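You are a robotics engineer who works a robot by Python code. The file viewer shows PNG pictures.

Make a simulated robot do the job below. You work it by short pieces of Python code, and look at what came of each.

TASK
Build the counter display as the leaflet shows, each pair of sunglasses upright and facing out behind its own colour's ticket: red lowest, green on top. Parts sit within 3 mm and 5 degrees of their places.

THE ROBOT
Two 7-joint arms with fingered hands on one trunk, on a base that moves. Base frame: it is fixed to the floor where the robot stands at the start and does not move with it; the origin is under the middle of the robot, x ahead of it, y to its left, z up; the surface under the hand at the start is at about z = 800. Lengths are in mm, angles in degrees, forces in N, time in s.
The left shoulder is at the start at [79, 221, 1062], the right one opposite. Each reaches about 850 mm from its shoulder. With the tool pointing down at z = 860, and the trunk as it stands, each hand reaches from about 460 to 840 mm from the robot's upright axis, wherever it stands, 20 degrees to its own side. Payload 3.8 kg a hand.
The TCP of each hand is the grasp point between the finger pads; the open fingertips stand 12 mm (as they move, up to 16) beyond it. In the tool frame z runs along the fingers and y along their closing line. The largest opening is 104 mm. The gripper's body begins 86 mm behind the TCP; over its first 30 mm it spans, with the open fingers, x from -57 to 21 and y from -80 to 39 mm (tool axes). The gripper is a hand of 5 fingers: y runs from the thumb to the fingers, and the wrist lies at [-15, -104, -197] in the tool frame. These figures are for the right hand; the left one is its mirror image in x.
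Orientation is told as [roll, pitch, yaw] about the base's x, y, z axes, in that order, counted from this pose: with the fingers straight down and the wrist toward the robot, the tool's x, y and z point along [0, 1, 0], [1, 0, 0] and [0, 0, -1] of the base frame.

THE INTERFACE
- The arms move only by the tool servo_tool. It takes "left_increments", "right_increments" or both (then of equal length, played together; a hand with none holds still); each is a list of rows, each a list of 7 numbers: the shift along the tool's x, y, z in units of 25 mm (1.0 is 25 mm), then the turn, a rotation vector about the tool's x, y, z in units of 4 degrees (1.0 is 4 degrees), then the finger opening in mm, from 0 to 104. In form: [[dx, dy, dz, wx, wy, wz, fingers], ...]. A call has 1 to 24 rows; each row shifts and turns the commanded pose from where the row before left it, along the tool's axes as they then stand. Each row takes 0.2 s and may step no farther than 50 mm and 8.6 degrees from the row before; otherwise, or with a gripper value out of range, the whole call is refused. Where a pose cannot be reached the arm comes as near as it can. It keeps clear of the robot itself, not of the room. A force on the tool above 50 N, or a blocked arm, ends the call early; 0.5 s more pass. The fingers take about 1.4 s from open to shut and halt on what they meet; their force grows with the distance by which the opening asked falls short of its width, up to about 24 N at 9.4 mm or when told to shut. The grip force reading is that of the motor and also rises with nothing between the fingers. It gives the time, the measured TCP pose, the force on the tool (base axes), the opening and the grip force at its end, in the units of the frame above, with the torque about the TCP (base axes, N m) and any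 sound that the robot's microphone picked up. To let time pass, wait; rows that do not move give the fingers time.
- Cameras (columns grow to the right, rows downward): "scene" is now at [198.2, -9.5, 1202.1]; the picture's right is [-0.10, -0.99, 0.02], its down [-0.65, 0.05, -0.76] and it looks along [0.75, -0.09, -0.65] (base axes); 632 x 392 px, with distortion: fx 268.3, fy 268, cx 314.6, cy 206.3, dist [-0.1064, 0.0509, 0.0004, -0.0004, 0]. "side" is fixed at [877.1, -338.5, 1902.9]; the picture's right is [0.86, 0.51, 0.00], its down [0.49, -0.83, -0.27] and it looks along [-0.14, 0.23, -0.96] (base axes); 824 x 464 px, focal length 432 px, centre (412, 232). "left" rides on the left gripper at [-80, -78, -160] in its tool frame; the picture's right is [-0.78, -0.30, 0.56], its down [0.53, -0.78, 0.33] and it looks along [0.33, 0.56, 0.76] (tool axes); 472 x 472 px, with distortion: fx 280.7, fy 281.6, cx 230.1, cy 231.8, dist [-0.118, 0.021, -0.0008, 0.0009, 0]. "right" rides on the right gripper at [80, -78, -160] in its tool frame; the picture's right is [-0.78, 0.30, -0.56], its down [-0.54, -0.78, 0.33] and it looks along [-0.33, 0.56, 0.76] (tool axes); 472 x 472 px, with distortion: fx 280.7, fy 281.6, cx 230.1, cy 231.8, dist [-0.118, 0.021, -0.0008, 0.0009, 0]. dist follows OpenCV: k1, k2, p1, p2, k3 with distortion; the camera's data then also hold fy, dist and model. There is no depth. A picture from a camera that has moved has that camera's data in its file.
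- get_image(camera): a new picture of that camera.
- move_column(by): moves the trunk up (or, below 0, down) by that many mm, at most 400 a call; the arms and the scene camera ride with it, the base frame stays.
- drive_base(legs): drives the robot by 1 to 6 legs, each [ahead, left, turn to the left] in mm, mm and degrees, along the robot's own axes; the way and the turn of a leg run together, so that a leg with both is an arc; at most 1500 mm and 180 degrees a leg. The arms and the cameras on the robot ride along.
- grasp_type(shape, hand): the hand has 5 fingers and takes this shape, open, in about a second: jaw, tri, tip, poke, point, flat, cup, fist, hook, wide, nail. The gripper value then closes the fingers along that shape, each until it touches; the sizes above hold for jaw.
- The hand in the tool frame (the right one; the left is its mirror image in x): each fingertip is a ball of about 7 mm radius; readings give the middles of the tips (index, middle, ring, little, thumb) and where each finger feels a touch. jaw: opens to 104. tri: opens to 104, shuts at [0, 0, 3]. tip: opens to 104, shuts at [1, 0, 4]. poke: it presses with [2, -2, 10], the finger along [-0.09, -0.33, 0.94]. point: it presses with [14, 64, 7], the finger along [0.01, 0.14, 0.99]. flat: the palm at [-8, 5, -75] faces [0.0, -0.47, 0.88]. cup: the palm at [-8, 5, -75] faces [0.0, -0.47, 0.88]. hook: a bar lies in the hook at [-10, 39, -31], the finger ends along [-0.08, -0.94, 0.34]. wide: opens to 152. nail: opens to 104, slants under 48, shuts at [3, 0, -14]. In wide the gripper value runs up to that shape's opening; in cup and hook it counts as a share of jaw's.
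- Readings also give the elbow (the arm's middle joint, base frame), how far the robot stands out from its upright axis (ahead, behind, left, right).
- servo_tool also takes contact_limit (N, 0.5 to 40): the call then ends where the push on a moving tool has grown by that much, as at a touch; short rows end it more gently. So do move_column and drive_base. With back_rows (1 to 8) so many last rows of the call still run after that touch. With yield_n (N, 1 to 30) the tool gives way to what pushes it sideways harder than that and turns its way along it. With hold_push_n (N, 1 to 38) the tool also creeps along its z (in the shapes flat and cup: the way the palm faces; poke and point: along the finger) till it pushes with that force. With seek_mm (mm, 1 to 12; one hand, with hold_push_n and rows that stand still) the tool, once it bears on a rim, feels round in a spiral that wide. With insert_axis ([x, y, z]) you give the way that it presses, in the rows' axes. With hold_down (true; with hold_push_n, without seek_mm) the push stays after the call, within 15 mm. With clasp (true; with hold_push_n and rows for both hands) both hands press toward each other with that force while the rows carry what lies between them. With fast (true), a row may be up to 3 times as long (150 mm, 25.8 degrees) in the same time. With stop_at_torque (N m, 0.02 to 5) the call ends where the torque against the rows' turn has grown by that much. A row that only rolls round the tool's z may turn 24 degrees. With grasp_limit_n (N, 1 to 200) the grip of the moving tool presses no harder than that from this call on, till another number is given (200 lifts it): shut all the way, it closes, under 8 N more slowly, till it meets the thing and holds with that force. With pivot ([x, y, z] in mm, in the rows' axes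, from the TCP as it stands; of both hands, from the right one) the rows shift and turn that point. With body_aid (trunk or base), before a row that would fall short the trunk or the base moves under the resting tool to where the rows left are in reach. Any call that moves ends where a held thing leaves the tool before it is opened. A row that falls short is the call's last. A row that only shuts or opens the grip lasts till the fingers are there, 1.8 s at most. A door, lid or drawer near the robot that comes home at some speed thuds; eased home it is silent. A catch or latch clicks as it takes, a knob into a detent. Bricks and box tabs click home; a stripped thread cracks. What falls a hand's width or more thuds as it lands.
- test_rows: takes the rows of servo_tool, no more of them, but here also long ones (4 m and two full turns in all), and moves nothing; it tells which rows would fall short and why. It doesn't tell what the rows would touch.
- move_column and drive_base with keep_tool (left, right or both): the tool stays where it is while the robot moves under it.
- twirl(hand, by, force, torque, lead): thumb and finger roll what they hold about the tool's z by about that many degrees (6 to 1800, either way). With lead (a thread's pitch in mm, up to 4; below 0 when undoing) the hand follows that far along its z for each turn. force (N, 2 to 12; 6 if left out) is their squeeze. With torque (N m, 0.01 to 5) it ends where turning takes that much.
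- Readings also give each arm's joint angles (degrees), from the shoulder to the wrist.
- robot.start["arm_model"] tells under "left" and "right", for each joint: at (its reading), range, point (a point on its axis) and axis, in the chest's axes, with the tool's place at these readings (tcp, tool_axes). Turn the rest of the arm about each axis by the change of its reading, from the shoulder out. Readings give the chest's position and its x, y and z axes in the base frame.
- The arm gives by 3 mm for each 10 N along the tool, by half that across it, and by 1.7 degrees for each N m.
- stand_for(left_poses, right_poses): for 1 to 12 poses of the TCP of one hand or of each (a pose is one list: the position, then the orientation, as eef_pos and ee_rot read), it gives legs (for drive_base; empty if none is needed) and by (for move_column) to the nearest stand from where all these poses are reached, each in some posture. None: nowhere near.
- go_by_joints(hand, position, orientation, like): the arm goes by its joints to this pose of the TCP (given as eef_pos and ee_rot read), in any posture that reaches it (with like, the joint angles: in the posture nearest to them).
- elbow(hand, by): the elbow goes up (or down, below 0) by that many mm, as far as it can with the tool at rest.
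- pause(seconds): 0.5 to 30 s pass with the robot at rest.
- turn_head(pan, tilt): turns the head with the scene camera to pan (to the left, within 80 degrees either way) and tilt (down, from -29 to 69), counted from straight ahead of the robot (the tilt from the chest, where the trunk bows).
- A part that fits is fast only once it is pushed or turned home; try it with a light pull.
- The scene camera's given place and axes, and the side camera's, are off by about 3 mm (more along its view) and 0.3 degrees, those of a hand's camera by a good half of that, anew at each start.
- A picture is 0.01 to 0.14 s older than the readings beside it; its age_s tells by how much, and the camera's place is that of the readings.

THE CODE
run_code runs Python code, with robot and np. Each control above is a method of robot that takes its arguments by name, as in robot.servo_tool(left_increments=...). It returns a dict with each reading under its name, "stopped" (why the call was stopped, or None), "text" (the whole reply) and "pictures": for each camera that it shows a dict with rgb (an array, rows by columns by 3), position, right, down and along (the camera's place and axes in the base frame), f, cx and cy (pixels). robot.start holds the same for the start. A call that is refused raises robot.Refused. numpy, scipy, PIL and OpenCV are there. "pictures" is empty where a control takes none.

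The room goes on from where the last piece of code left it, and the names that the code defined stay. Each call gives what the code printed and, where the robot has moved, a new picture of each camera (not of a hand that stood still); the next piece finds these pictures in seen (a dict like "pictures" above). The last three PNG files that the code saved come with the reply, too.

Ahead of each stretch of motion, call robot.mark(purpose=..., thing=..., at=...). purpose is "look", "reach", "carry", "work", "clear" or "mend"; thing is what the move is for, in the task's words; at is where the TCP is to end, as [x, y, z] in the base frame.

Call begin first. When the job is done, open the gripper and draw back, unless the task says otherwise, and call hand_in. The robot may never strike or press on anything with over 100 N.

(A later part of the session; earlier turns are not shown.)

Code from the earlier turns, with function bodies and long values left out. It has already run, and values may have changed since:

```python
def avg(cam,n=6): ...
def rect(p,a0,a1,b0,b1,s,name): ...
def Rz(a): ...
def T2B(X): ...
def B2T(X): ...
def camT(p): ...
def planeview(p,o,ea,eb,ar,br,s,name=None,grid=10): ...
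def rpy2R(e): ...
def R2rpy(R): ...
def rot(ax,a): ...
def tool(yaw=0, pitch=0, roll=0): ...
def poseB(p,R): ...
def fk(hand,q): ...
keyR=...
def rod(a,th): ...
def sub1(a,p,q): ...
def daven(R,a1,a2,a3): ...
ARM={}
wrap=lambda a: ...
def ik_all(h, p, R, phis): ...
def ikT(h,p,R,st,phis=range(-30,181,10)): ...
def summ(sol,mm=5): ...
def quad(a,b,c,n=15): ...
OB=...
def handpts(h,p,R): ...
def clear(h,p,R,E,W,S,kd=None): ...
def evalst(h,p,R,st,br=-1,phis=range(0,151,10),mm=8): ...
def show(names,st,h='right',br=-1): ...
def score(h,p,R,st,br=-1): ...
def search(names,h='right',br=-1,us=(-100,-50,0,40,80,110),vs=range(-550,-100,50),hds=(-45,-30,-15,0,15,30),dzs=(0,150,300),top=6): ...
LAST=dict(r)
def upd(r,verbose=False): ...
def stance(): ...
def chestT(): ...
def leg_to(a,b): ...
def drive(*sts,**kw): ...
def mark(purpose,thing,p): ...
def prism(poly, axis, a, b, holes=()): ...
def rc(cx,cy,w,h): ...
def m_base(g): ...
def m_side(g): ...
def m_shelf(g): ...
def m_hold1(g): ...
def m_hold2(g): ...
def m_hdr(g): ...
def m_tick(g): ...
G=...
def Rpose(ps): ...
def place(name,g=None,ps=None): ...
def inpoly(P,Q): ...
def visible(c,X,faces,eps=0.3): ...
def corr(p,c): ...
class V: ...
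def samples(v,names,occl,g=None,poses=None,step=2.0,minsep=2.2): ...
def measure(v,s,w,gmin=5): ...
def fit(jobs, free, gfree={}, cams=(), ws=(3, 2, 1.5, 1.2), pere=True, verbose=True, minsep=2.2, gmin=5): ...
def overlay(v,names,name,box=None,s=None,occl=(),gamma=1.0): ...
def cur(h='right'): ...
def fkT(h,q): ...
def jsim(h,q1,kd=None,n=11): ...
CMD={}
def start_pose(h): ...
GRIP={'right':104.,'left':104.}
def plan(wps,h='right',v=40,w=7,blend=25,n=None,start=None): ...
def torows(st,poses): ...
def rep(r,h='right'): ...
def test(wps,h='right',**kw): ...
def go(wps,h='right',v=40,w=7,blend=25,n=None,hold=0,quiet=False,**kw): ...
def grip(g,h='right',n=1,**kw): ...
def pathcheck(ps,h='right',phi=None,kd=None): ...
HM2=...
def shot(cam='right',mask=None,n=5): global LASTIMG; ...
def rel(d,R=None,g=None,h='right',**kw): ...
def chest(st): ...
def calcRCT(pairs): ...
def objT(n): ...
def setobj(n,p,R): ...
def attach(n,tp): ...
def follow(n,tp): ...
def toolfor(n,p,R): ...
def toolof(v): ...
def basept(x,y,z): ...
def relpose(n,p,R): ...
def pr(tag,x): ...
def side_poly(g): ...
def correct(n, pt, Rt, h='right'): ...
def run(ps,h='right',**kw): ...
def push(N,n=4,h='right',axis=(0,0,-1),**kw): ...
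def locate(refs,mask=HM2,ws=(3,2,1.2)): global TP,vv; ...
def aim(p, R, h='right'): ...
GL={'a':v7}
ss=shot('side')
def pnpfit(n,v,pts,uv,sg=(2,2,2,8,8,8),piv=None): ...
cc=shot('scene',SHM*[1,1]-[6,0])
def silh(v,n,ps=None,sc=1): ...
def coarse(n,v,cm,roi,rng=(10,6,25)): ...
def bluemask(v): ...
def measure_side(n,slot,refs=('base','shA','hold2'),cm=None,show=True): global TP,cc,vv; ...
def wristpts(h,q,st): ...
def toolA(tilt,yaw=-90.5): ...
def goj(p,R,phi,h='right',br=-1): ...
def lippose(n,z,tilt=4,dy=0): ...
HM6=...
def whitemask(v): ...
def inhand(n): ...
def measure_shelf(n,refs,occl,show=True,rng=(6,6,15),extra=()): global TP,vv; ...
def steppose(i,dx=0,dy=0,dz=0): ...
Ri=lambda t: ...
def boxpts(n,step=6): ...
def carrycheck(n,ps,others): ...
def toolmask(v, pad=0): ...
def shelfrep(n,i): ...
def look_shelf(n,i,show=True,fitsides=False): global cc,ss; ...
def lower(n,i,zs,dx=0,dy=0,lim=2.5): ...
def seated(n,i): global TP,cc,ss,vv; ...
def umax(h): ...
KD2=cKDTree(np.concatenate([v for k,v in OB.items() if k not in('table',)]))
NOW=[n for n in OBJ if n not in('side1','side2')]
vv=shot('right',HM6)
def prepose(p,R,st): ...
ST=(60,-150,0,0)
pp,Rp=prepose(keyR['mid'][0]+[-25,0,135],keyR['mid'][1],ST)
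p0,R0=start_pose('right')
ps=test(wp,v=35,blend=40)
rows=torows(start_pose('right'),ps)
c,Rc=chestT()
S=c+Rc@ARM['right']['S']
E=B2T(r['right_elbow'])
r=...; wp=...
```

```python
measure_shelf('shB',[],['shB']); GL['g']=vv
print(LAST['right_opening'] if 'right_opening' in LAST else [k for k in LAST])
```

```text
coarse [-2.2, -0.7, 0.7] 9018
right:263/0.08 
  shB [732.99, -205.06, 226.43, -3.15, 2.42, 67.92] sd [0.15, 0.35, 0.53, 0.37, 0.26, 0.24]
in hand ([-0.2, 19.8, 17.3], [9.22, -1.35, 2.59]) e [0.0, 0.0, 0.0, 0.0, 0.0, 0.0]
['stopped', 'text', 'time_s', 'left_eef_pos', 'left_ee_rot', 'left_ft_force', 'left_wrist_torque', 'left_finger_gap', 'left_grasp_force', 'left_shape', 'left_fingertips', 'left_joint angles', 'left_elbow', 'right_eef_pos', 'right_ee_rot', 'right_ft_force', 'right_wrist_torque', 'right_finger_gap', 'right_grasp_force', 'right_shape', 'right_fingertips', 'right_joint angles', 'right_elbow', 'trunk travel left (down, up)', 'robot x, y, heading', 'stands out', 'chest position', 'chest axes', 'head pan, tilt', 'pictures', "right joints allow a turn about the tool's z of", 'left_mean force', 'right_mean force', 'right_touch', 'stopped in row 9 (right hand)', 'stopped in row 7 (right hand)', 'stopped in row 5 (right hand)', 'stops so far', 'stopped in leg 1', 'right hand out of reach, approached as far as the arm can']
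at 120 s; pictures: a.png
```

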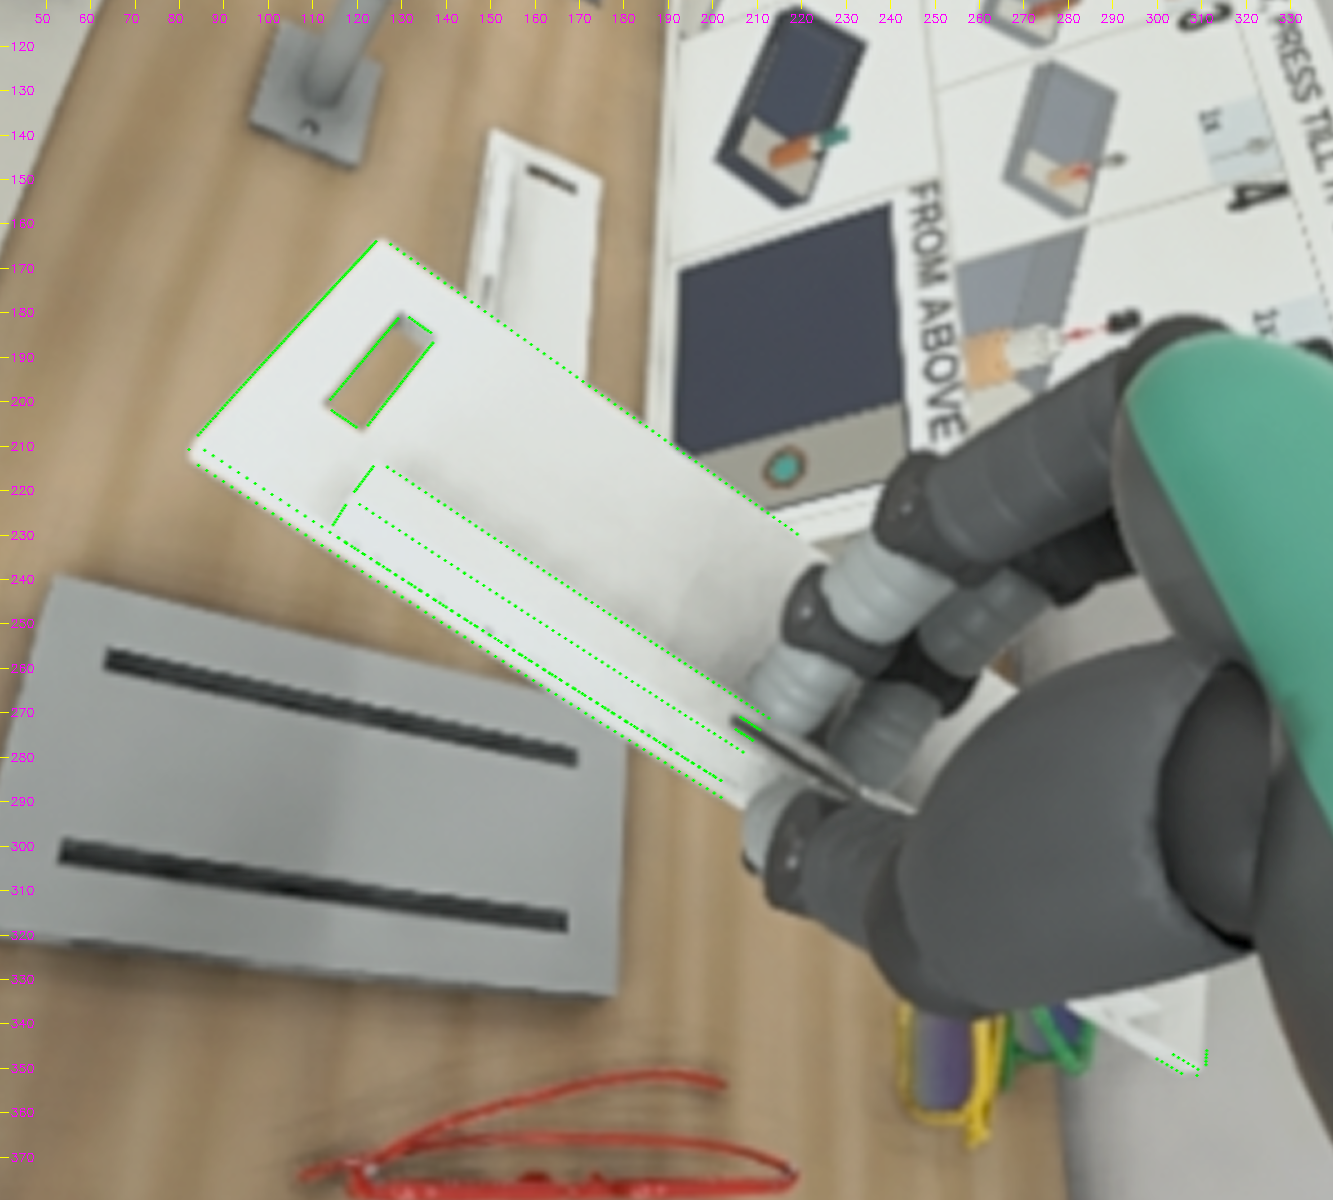

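```python
r=grip(0.9)
measure_shelf('shB',[],['shB'],show=False)
```

```text
t 120.6 stop None | p [ 725.2 -226.3 1040.8] rpy [-2.  -6.6 70.9] F [ 0.8 -0.3 -1.5] T [-0.02, 0.0, 0.01] gap 5.8 gf 24.5 q [-47, 56, 59, 122, 73, -61, -2] E [ 551. -639. 1151.]
   > right_mean force: [0.01, 0.03, -0.68]
   > right_touch: [[8.1, 5.3, 1.6], [-7.5, 5.0, 2.8], -, -, [-0.4, -2.5, 3.0]]
   > right joints allow a turn about the tool's z of: [150.0, -180.0]
   > stops so far: 1
   tips [[8.2, 9.3, 2.6], [-8.2, 8.8, 3.1], [-25.2, -4.2, -65.1], [-37.4, -4.9, -69.8], [1.3, -7.1, 2.1]]
coarse [3.6, 1.8, 2.6] 9049
right:263/0.07 
  shB [731.22, -203.2, 227.64, -0.48, -0.32, 71.16] sd [0.12, 0.37, 0.53, 0.38, 0.25, 0.23]
in hand ([2.2, 21.2, 16.0], [6.34, 1.42, -0.36]) e [0.0, 0.0, 0.0, 0.0, 0.0, 0.0]
at 121 s; pictures: scene, side
```

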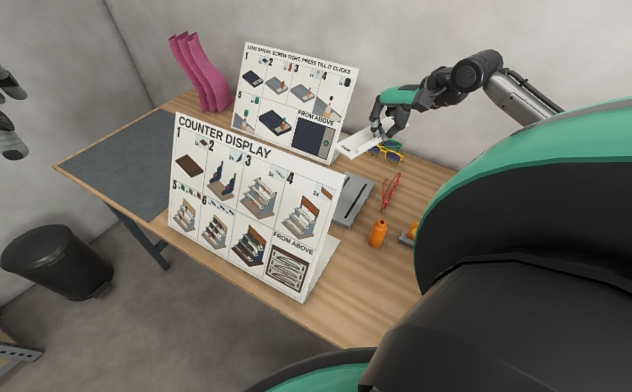

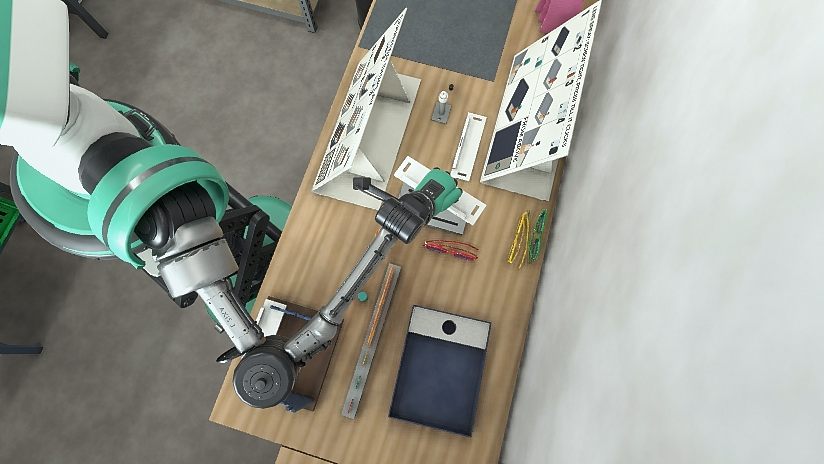

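```python
mark('carry','middle shelf',keyR['mid'][0])
r=drive(ST); CMD.pop('right',None); rep(r,'right')
occ=[x for x in NOW]
vv=shot('right',HM6); TP=toolof(vv); follow('shB',TP)
overlay(vv,['shB','sL','sR','base','shA','hold2','hdr'],'a.png',box=(0,0,472,472),s=2.5,occl=occ)
```

```text
legs [[ 71. 259. -68.]] stopped None stance [  57.7 -143.8   -0.8    0. ]
t 124.5 stop None | p [ 422.4 -630.9 1041.2] rpy [-1.9 -6.7  2.3] F [ 0.2 -0.4 -0.6] T [-0.0, 0.04, 0.0] gap 4.5 gf 24.4 q [-47, 56, 59, 122, 73, -61, -2] E [ -24. -620. 1150.]
   > right_touch: [[9.3, 4.6, 3.0], [-7.1, 4.0, 3.1], -, -, [1.1, -3.0, 2.8]]
   > stops so far: 1
at 124 s; pictures: scene, right, left, side, a.png
```

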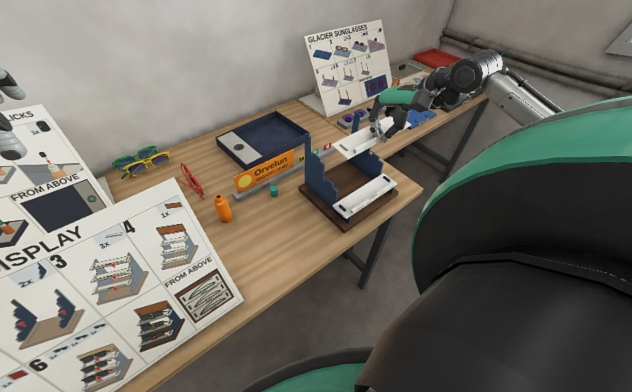

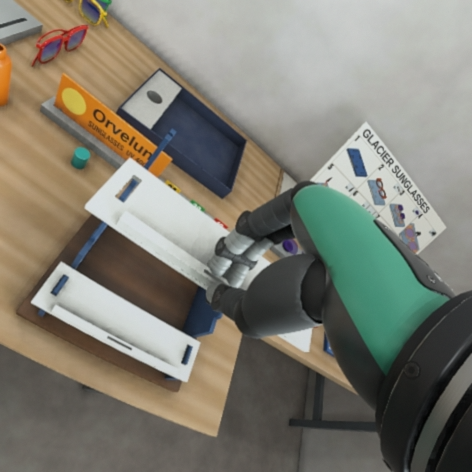

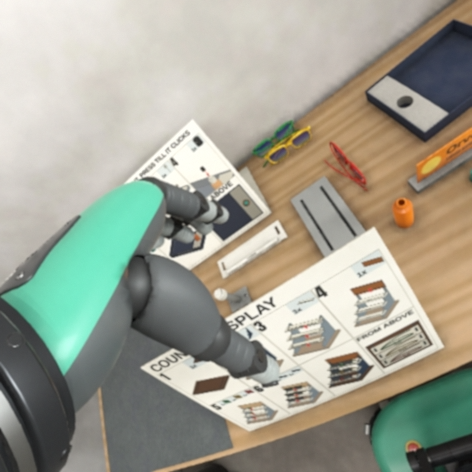

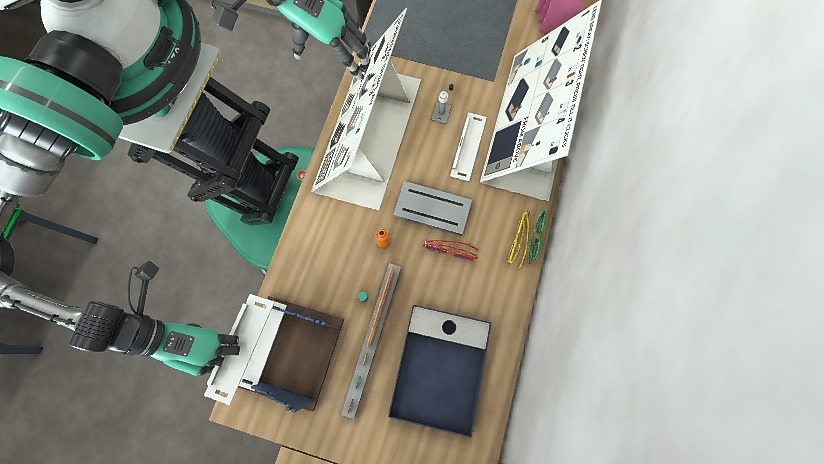

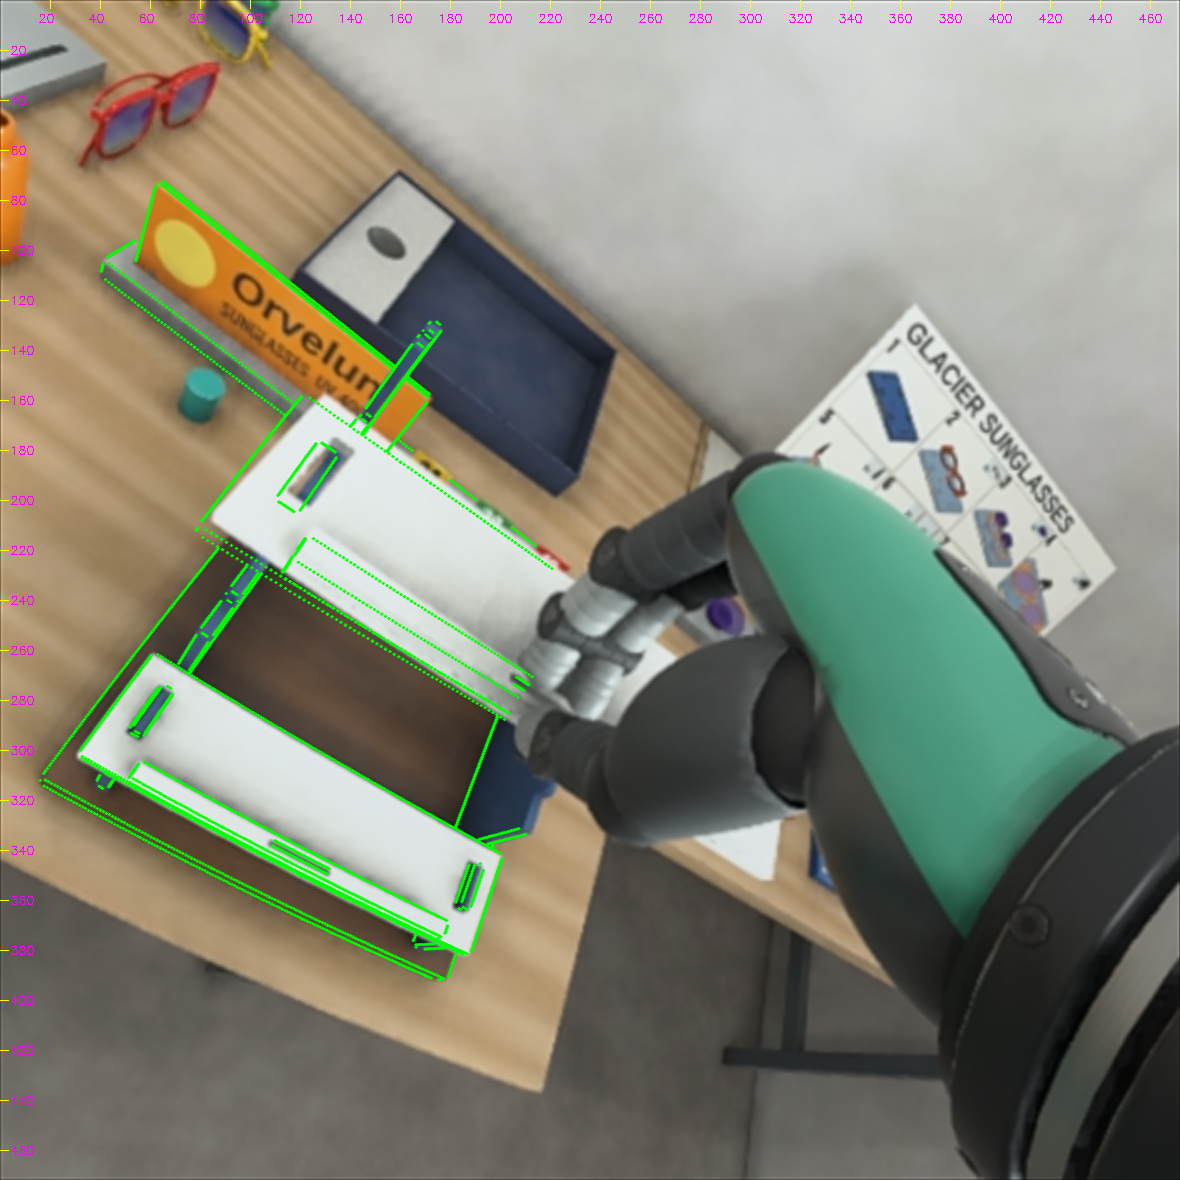

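```python
def look_shelf(n,i,show=True,fitsides=False):
    global ss,cc
    occ=[x for x in NOW]
    measure_shelf(n,['base','hold2','sL','sR','hdr','shA'],occ,show=False); shelfrep(n,i)
    ss=toolmask(shot('side')); cc=toolmask(shot('scene'))
    fit([(cc,['base','hold2','hdr','sL','sR','shA'],occ)],{},ws=(3,2,1.2),verbose=False)
    if fitsides: fit([(vv,['sL','sR'],occ),(ss,['sL','sR'],occ),(cc,['sL','sR'],occ)],{'sL':[.5,.3,0,.5,0,.2],'sR':[.5,.3,0,.5,0,.2]},ws=(1.5,1.2),pere=False,minsep=1.5)
    fit([(vv,[n],occ),(ss,[n],occ),(cc,[n],occ)],{n:[1,1,1,2,2,2]},ws=(2,1.5,1.2),pere=False,minsep=1.5); attach(n,TP); shelfrep(n,i)
    if show:
        overlay(vv,[n,'sL','sR'],'a.png',occl=occ,box=(60,120,330,370),gamma=0.8); overlay(ss,[n,'sL','sR','base'],'b.png',occl=occ)
def seated(n,i):
    global vv,TP,ss,cc
    setobj(n,*steppose(i)); vv=shot('right',HM2); ss=toolmask(shot('side')); cc=toolmask(shot('scene'))
    fit([(vv,['base','hold2','sL','sR','hdr','shA'],NOW),(cc,['base','shA','hold2','hdr','sL','sR'],NOW)],{},ws=(3,2,1.2),verbose=False); TP=toolof(vv)
    fit([(vv,[n],NOW),(ss,[n],NOW),(cc,[n],NOW)],{n:[.4,.4,2,2,2,.3]},ws=(3,2,1.2),pere=False,minsep=1.5); shelfrep(n,i)
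    overlay(vv,[n,'sL','sR'],'a.png',occl=NOW,box=(60,120,330,370),gamma=0.8)
look_shelf('shB',1)
pa,Ra=correct('shB',*steppose(1,-14,0,G['th']+12)); print(pa,R2rpy(Ra))
ps=test([(pa,Ra,GRIP['right'])],v=25); carrycheck('shB',ps,['sL','sR','shA'])
```

```text
coarse [-1.5, -0.8, -3.8] 7671
right:313/0.10 
  shB [444.94, -631.54, 227.75, -2.54, -2.35, -1.39] sd [0.28, 0.09, 0.34, 0.27, 0.26, 0.17]
in hand ([0.2, 21.2, 15.4], [4.61, -0.83, 3.58]) e [0.47, -0.07, -0.68, -0.08, -0.08, -0.03]
rel [-32.9, -1.97, 134.67] [-2.54, -2.35, -1.72]
slots L,R (underside, vs tab top): [[-30.11, -2.2, 121.83], [-35.7, -1.94, 129.62]]
right:310/0.18 side:104/0.16 scene:49/0.40 
  shB [445.97, -631.41, 226.53, -2.75, -2.93, -1.48] sd [0.15, 0.08, 0.23, 0.19, 0.23, 0.11]
rel [-31.87, -1.84, 133.46] [-2.75, -2.93, -1.81]
slots L,R (underside, vs tab top): [[-28.88, -2.1, 120.34], [-34.87, -1.8, 128.75]]
[ 441.1 -630.4  930. ] [ 1.  -4.   3.9]
6 rows: every row is in reach
held clearance [75, 54, 31, 18, 16, 10]
at 124 s; pictures: scene, side, a.png, b.png
```

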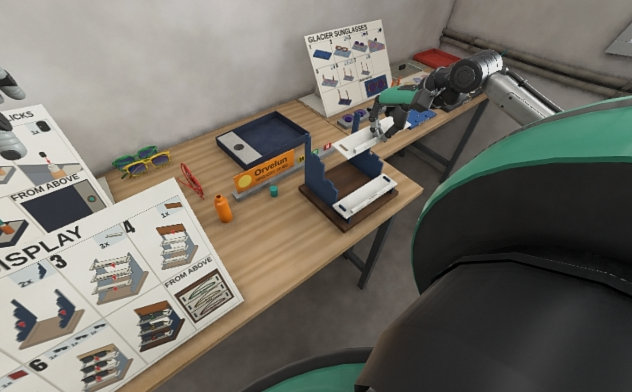

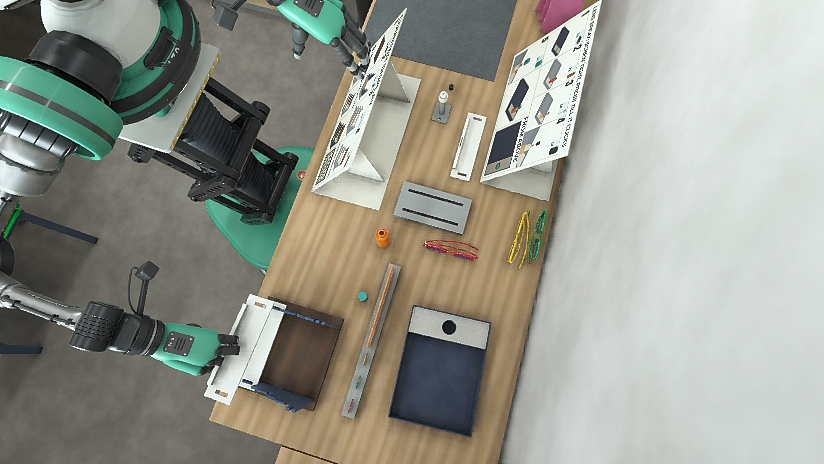

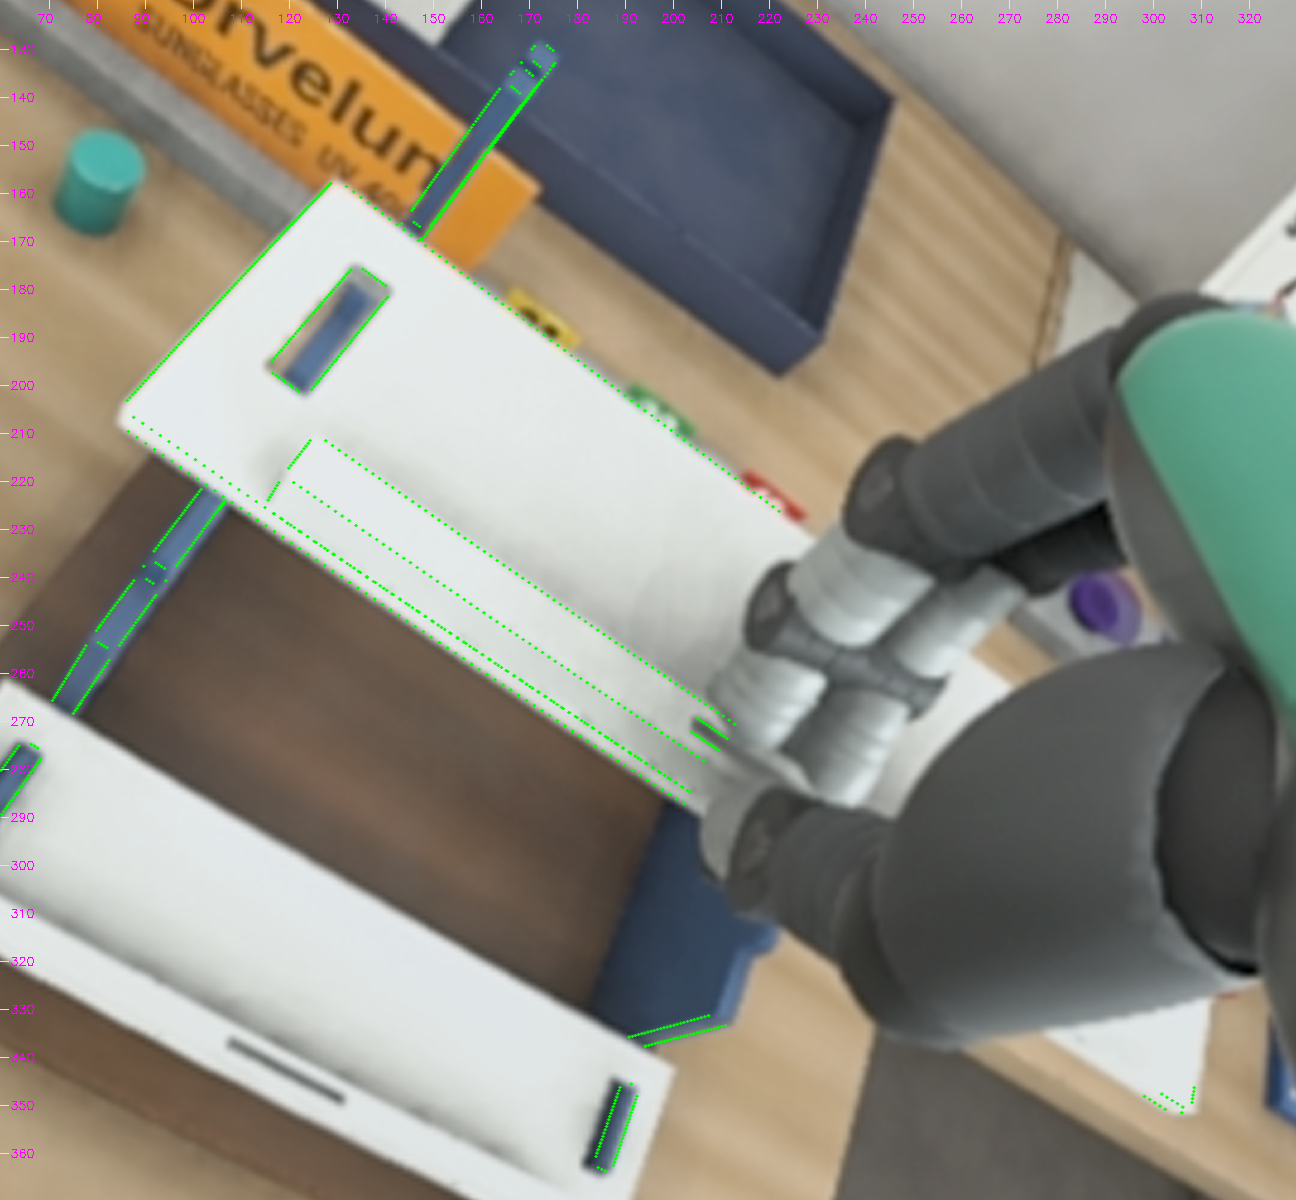

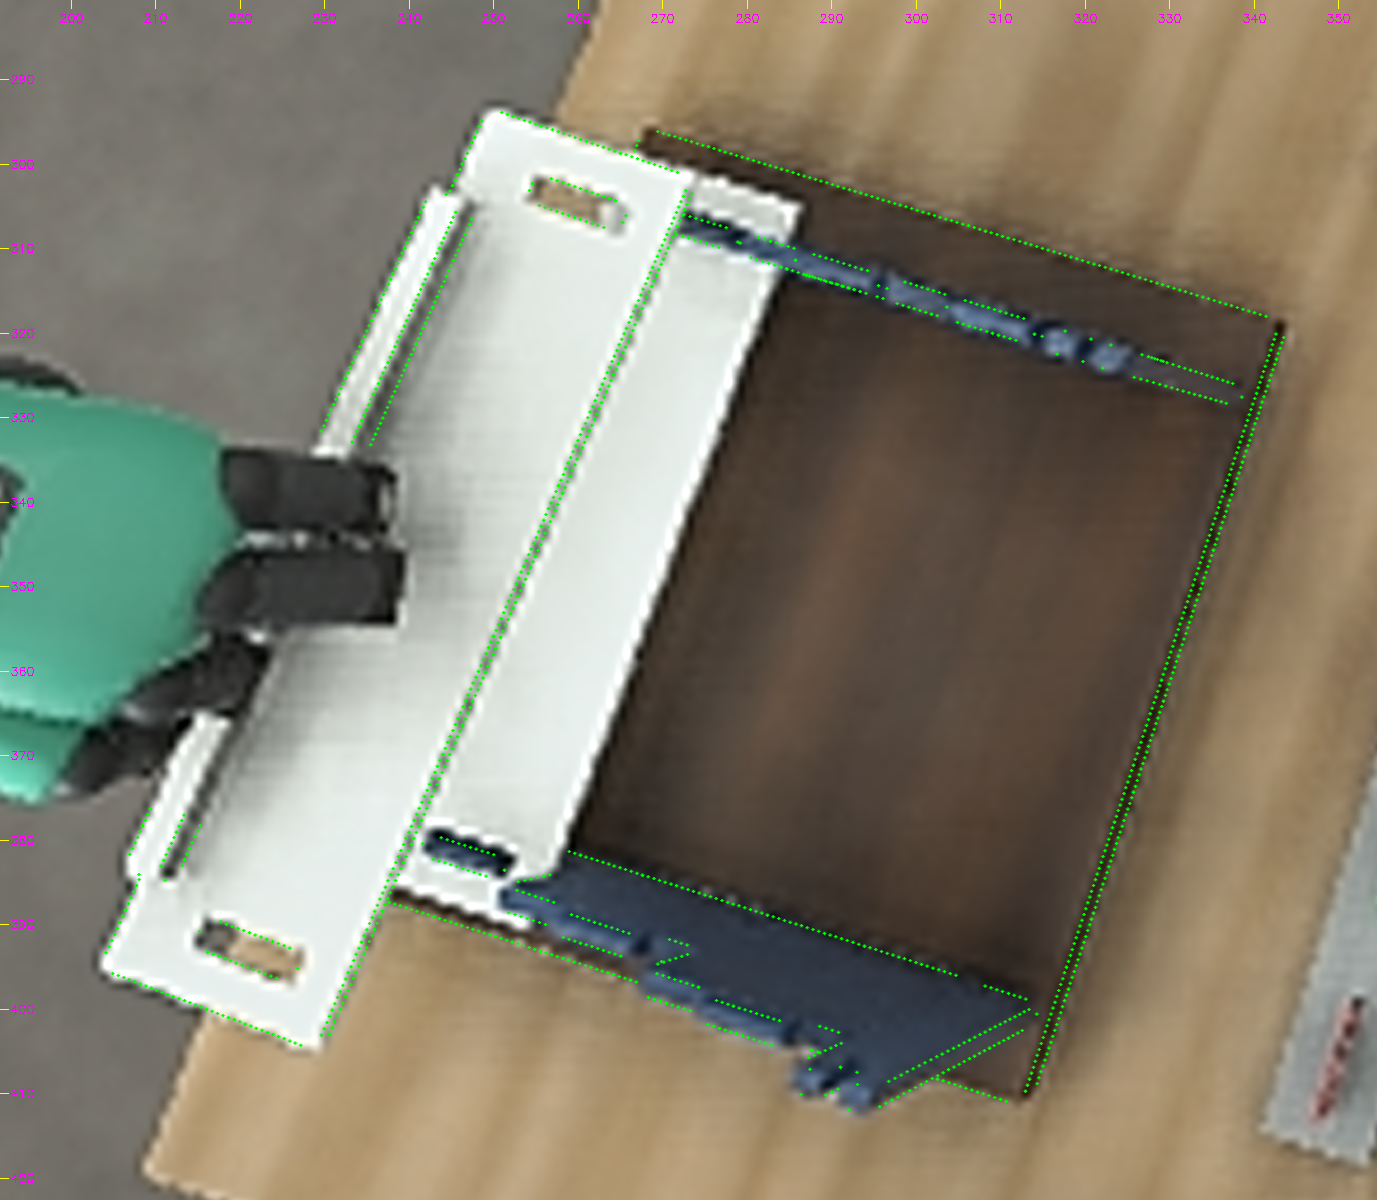

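```python
r=go([(pa,Ra,GRIP['right'])],v=25)
look_shelf('shB',1)
```

```text
t 126.1 stop None | p [ 441.2 -631.4  932.4] rpy [ 0.8 -3.9  3.6] F [ 0.2  0.7 -0.6] T [0.0, 0.02, 0.01] gap 4.8 gf 24.0 q [-45, 62, 39, 110, 72, -45, -5] E [  -4. -630. 1156.]
   > right_touch: [[9.9, 5.9, 3.1], [-10.7, 3.7, 3.2], -, -, [1.5, -2.4, 3.3]]
   > right joints allow a turn about the tool's z of: [160.0, -60.0]
   > stops so far: 1
coarse [-0.1, 1.0, -3.2] 10493
right:347/0.10 
  shB [462.81, -631.63, 115.87, -0.05, 1.26, -3.03] sd [0.23, 0.1, 0.29, 0.24, 0.23, 0.16]
in hand ([-1.0, 21.1, 15.8], [5.15, -1.04, 6.79]) e [-0.5, 1.27, -0.23, -0.08, 0.02, 0.09]
rel [-15.03, -2.15, 22.79] [-0.05, 1.26, -3.36]
slots L,R (underside, vs tab top): [[-9.88, -2.51, 13.55], [-20.19, -2.2, 13.69]]
right:354/0.11 side:54/0.31 scene:38/0.17 
  shB [462.84, -631.59, 115.89, -0.26, 1.16, -3.17] sd [0.21, 0.09, 0.29, 0.22, 0.21, 0.14]
rel [-15.0, -2.11, 22.81] [-0.26, 1.16, -3.5]
slots L,R (underside, vs tab top): [[-9.65, -2.49, 13.25], [-20.37, -2.16, 14.06]]
at 126 s; pictures: scene, right, side, a.png, b.png
```

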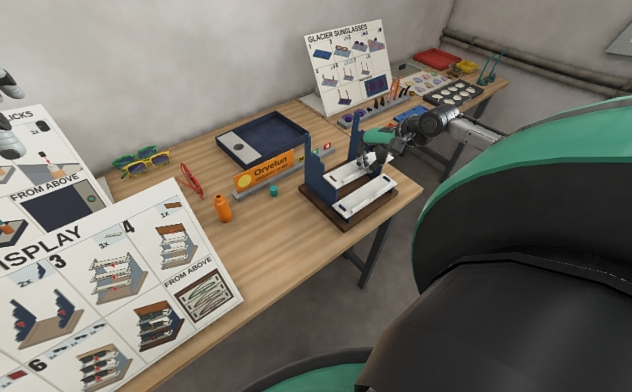

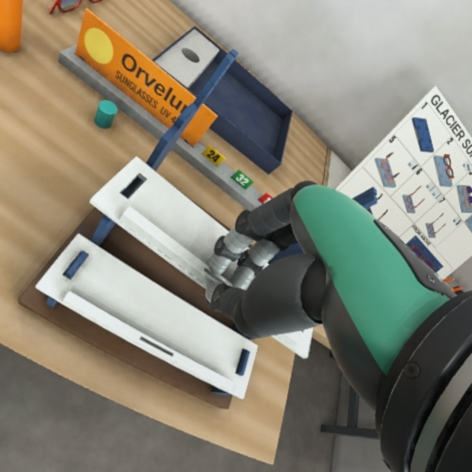

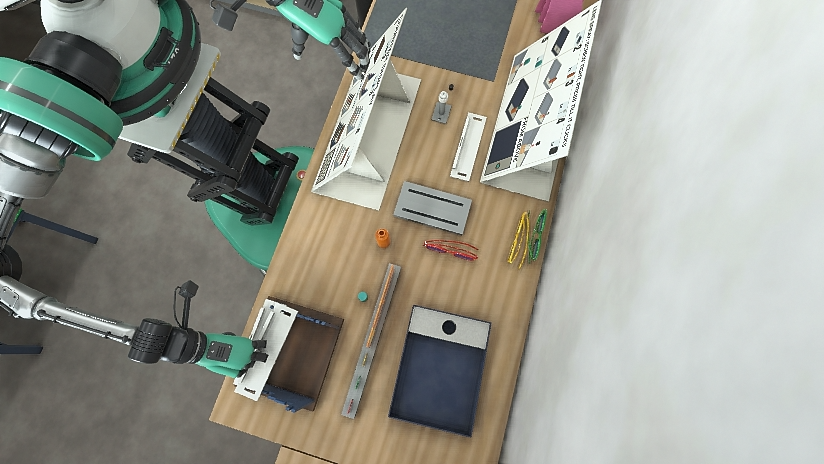

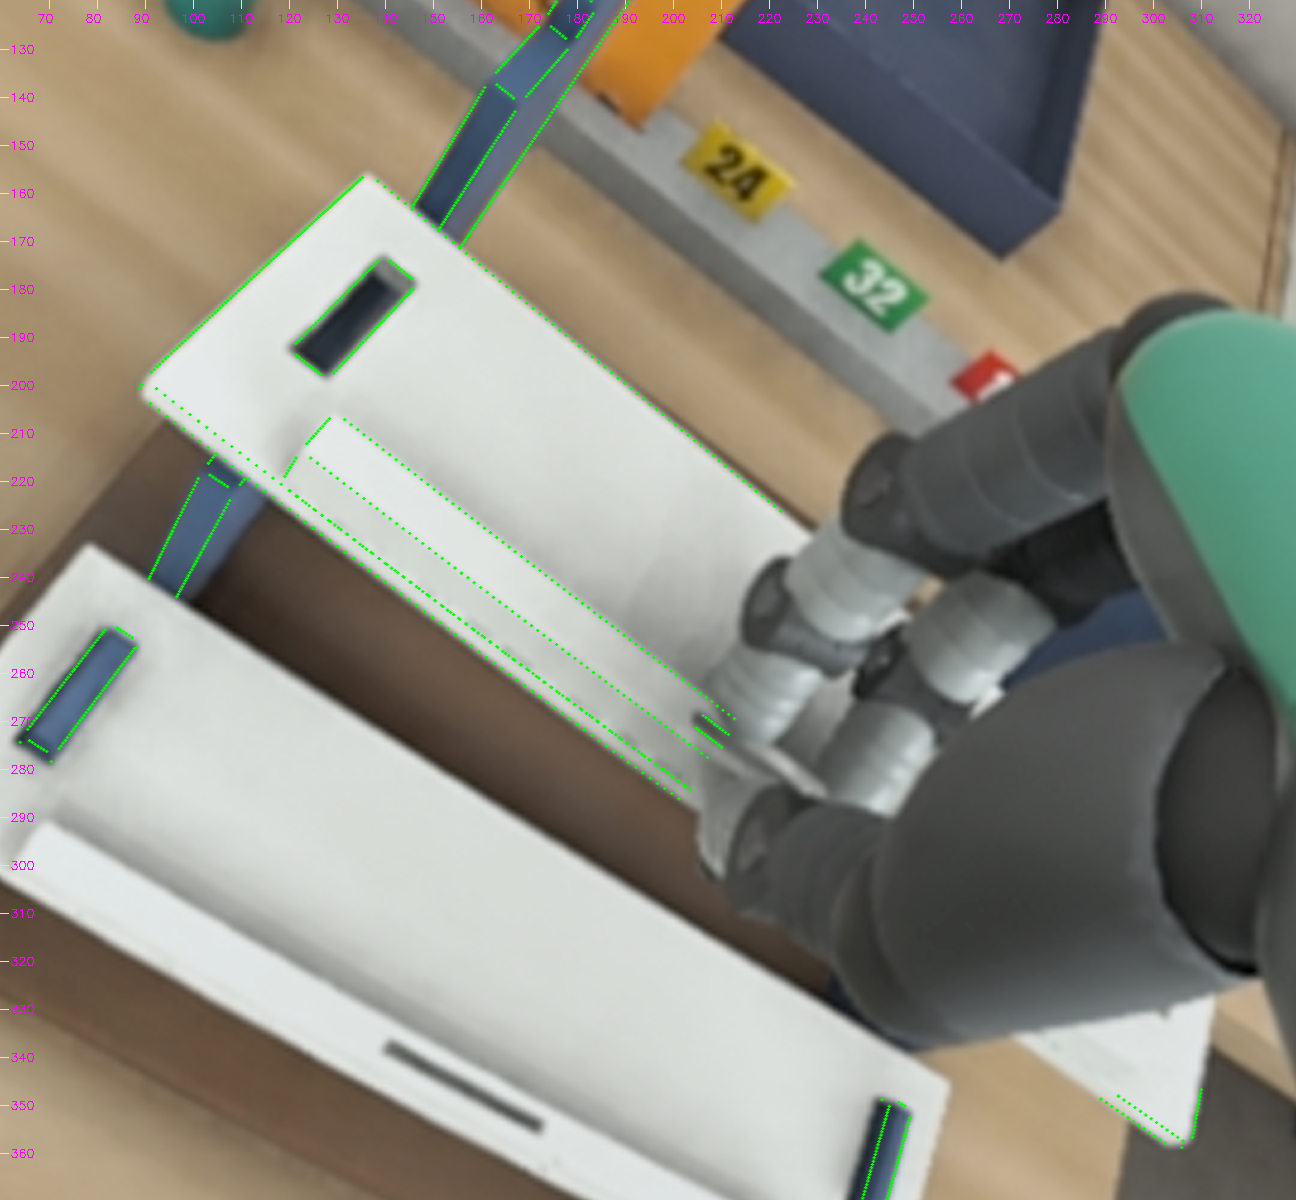

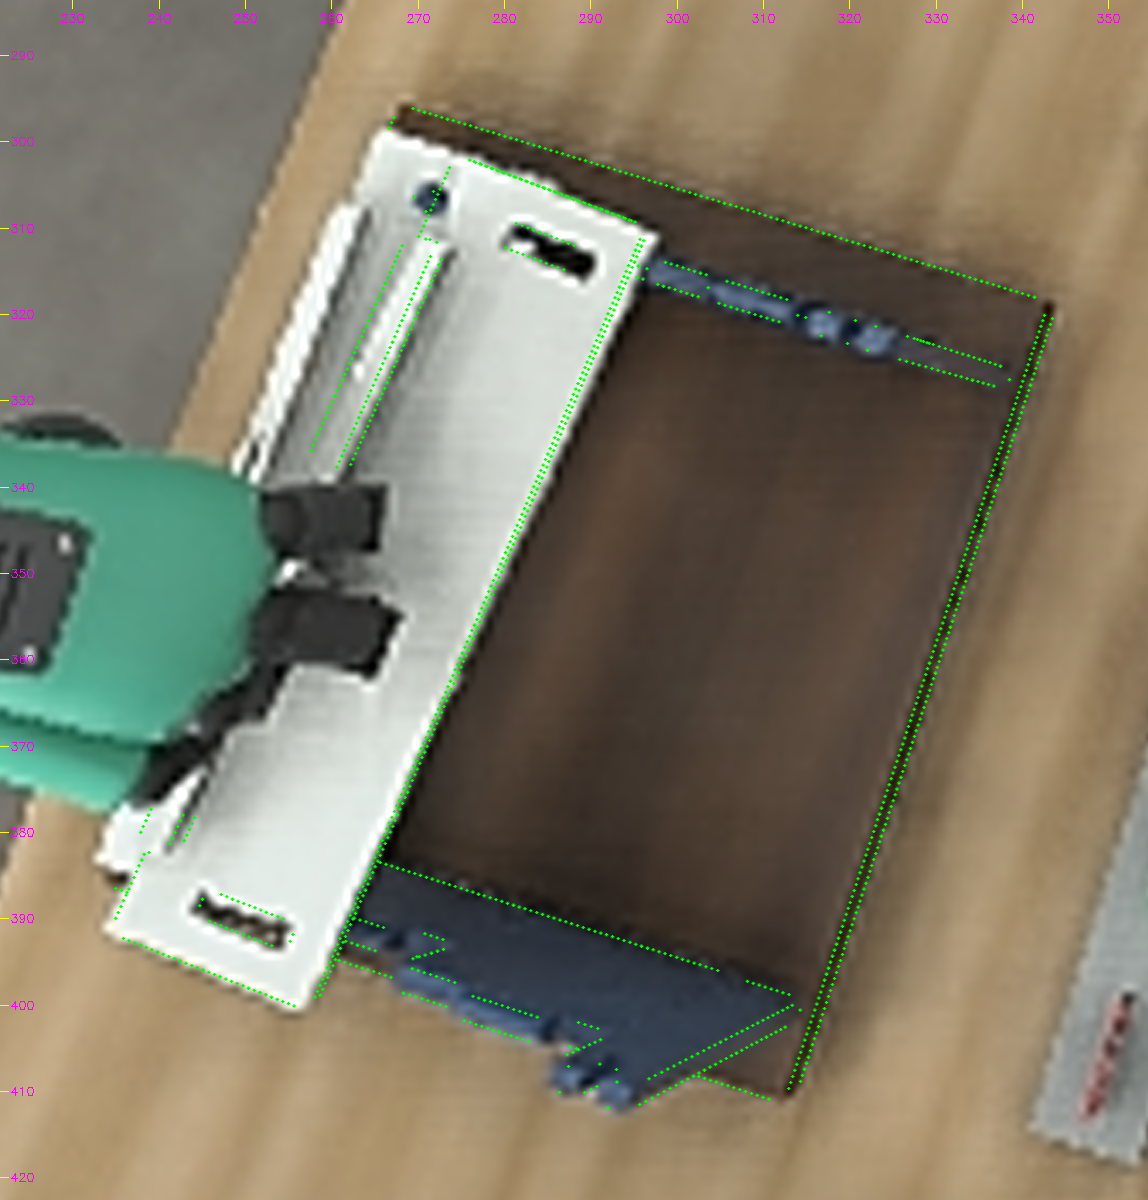

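```python
pa,Ra=correct('shB',*steppose(1,-2.5,0,G['th']+1.5))
r=go([(pa,Ra,GRIP['right'])],v=5,contact_limit=4)
look_shelf('shB',1)
```

```text
t 127.6 stop None | p [ 452.2 -630.8  917.4] rpy [ 1.2 -5.2  7.4] F [ 0.5  0.2 -0.6] T [0.04, -0.03, 0.01] gap 4.5 gf 24.0 q [-42, 64, 34, 106, 78, -41, -12] E [  10. -635. 1158.]
   > right_touch: [[10.1, 6.2, 3.1], [-10.3, 4.4, 2.6], -, -, [1.6, -2.4, 2.9]]
   > right joints allow a turn about the tool's z of: [170.0, -160.0]
   > stops so far: 1
coarse [0.5, 0.9, 0.4] 10982
right:356/0.09 
  shB [474.71, -628.03, 103.0, 2.0, 0.42, 2.18] sd [0.25, 0.1, 0.31, 0.23, 0.21, 0.16]
in hand ([-0.1, 21.2, 15.9], [5.4, 0.56, 5.54]) e [-0.88, -0.29, -0.52, -0.12, 0.05, 0.09]
rel [-3.11, 1.38, 9.93] [2.0, 0.42, 1.85]
slots L,R (underside, vs tab top): [[-5.93, 1.39, 3.88], [-0.29, 1.59, -2.26]]
right:356/0.12 side:68/0.20 scene:35/0.25 
  shB [475.06, -627.9, 102.59, 1.8, 0.2, 2.06] sd [0.2, 0.09, 0.26, 0.2, 0.2, 0.14]
rel [-2.76, 1.51, 9.51] [1.8, 0.2, 1.72]
slots L,R (underside, vs tab top): [[-5.4, 1.53, 3.18], [-0.13, 1.69, -2.36]]
at 128 s; pictures: scene, right, side, a.png, b.png
```

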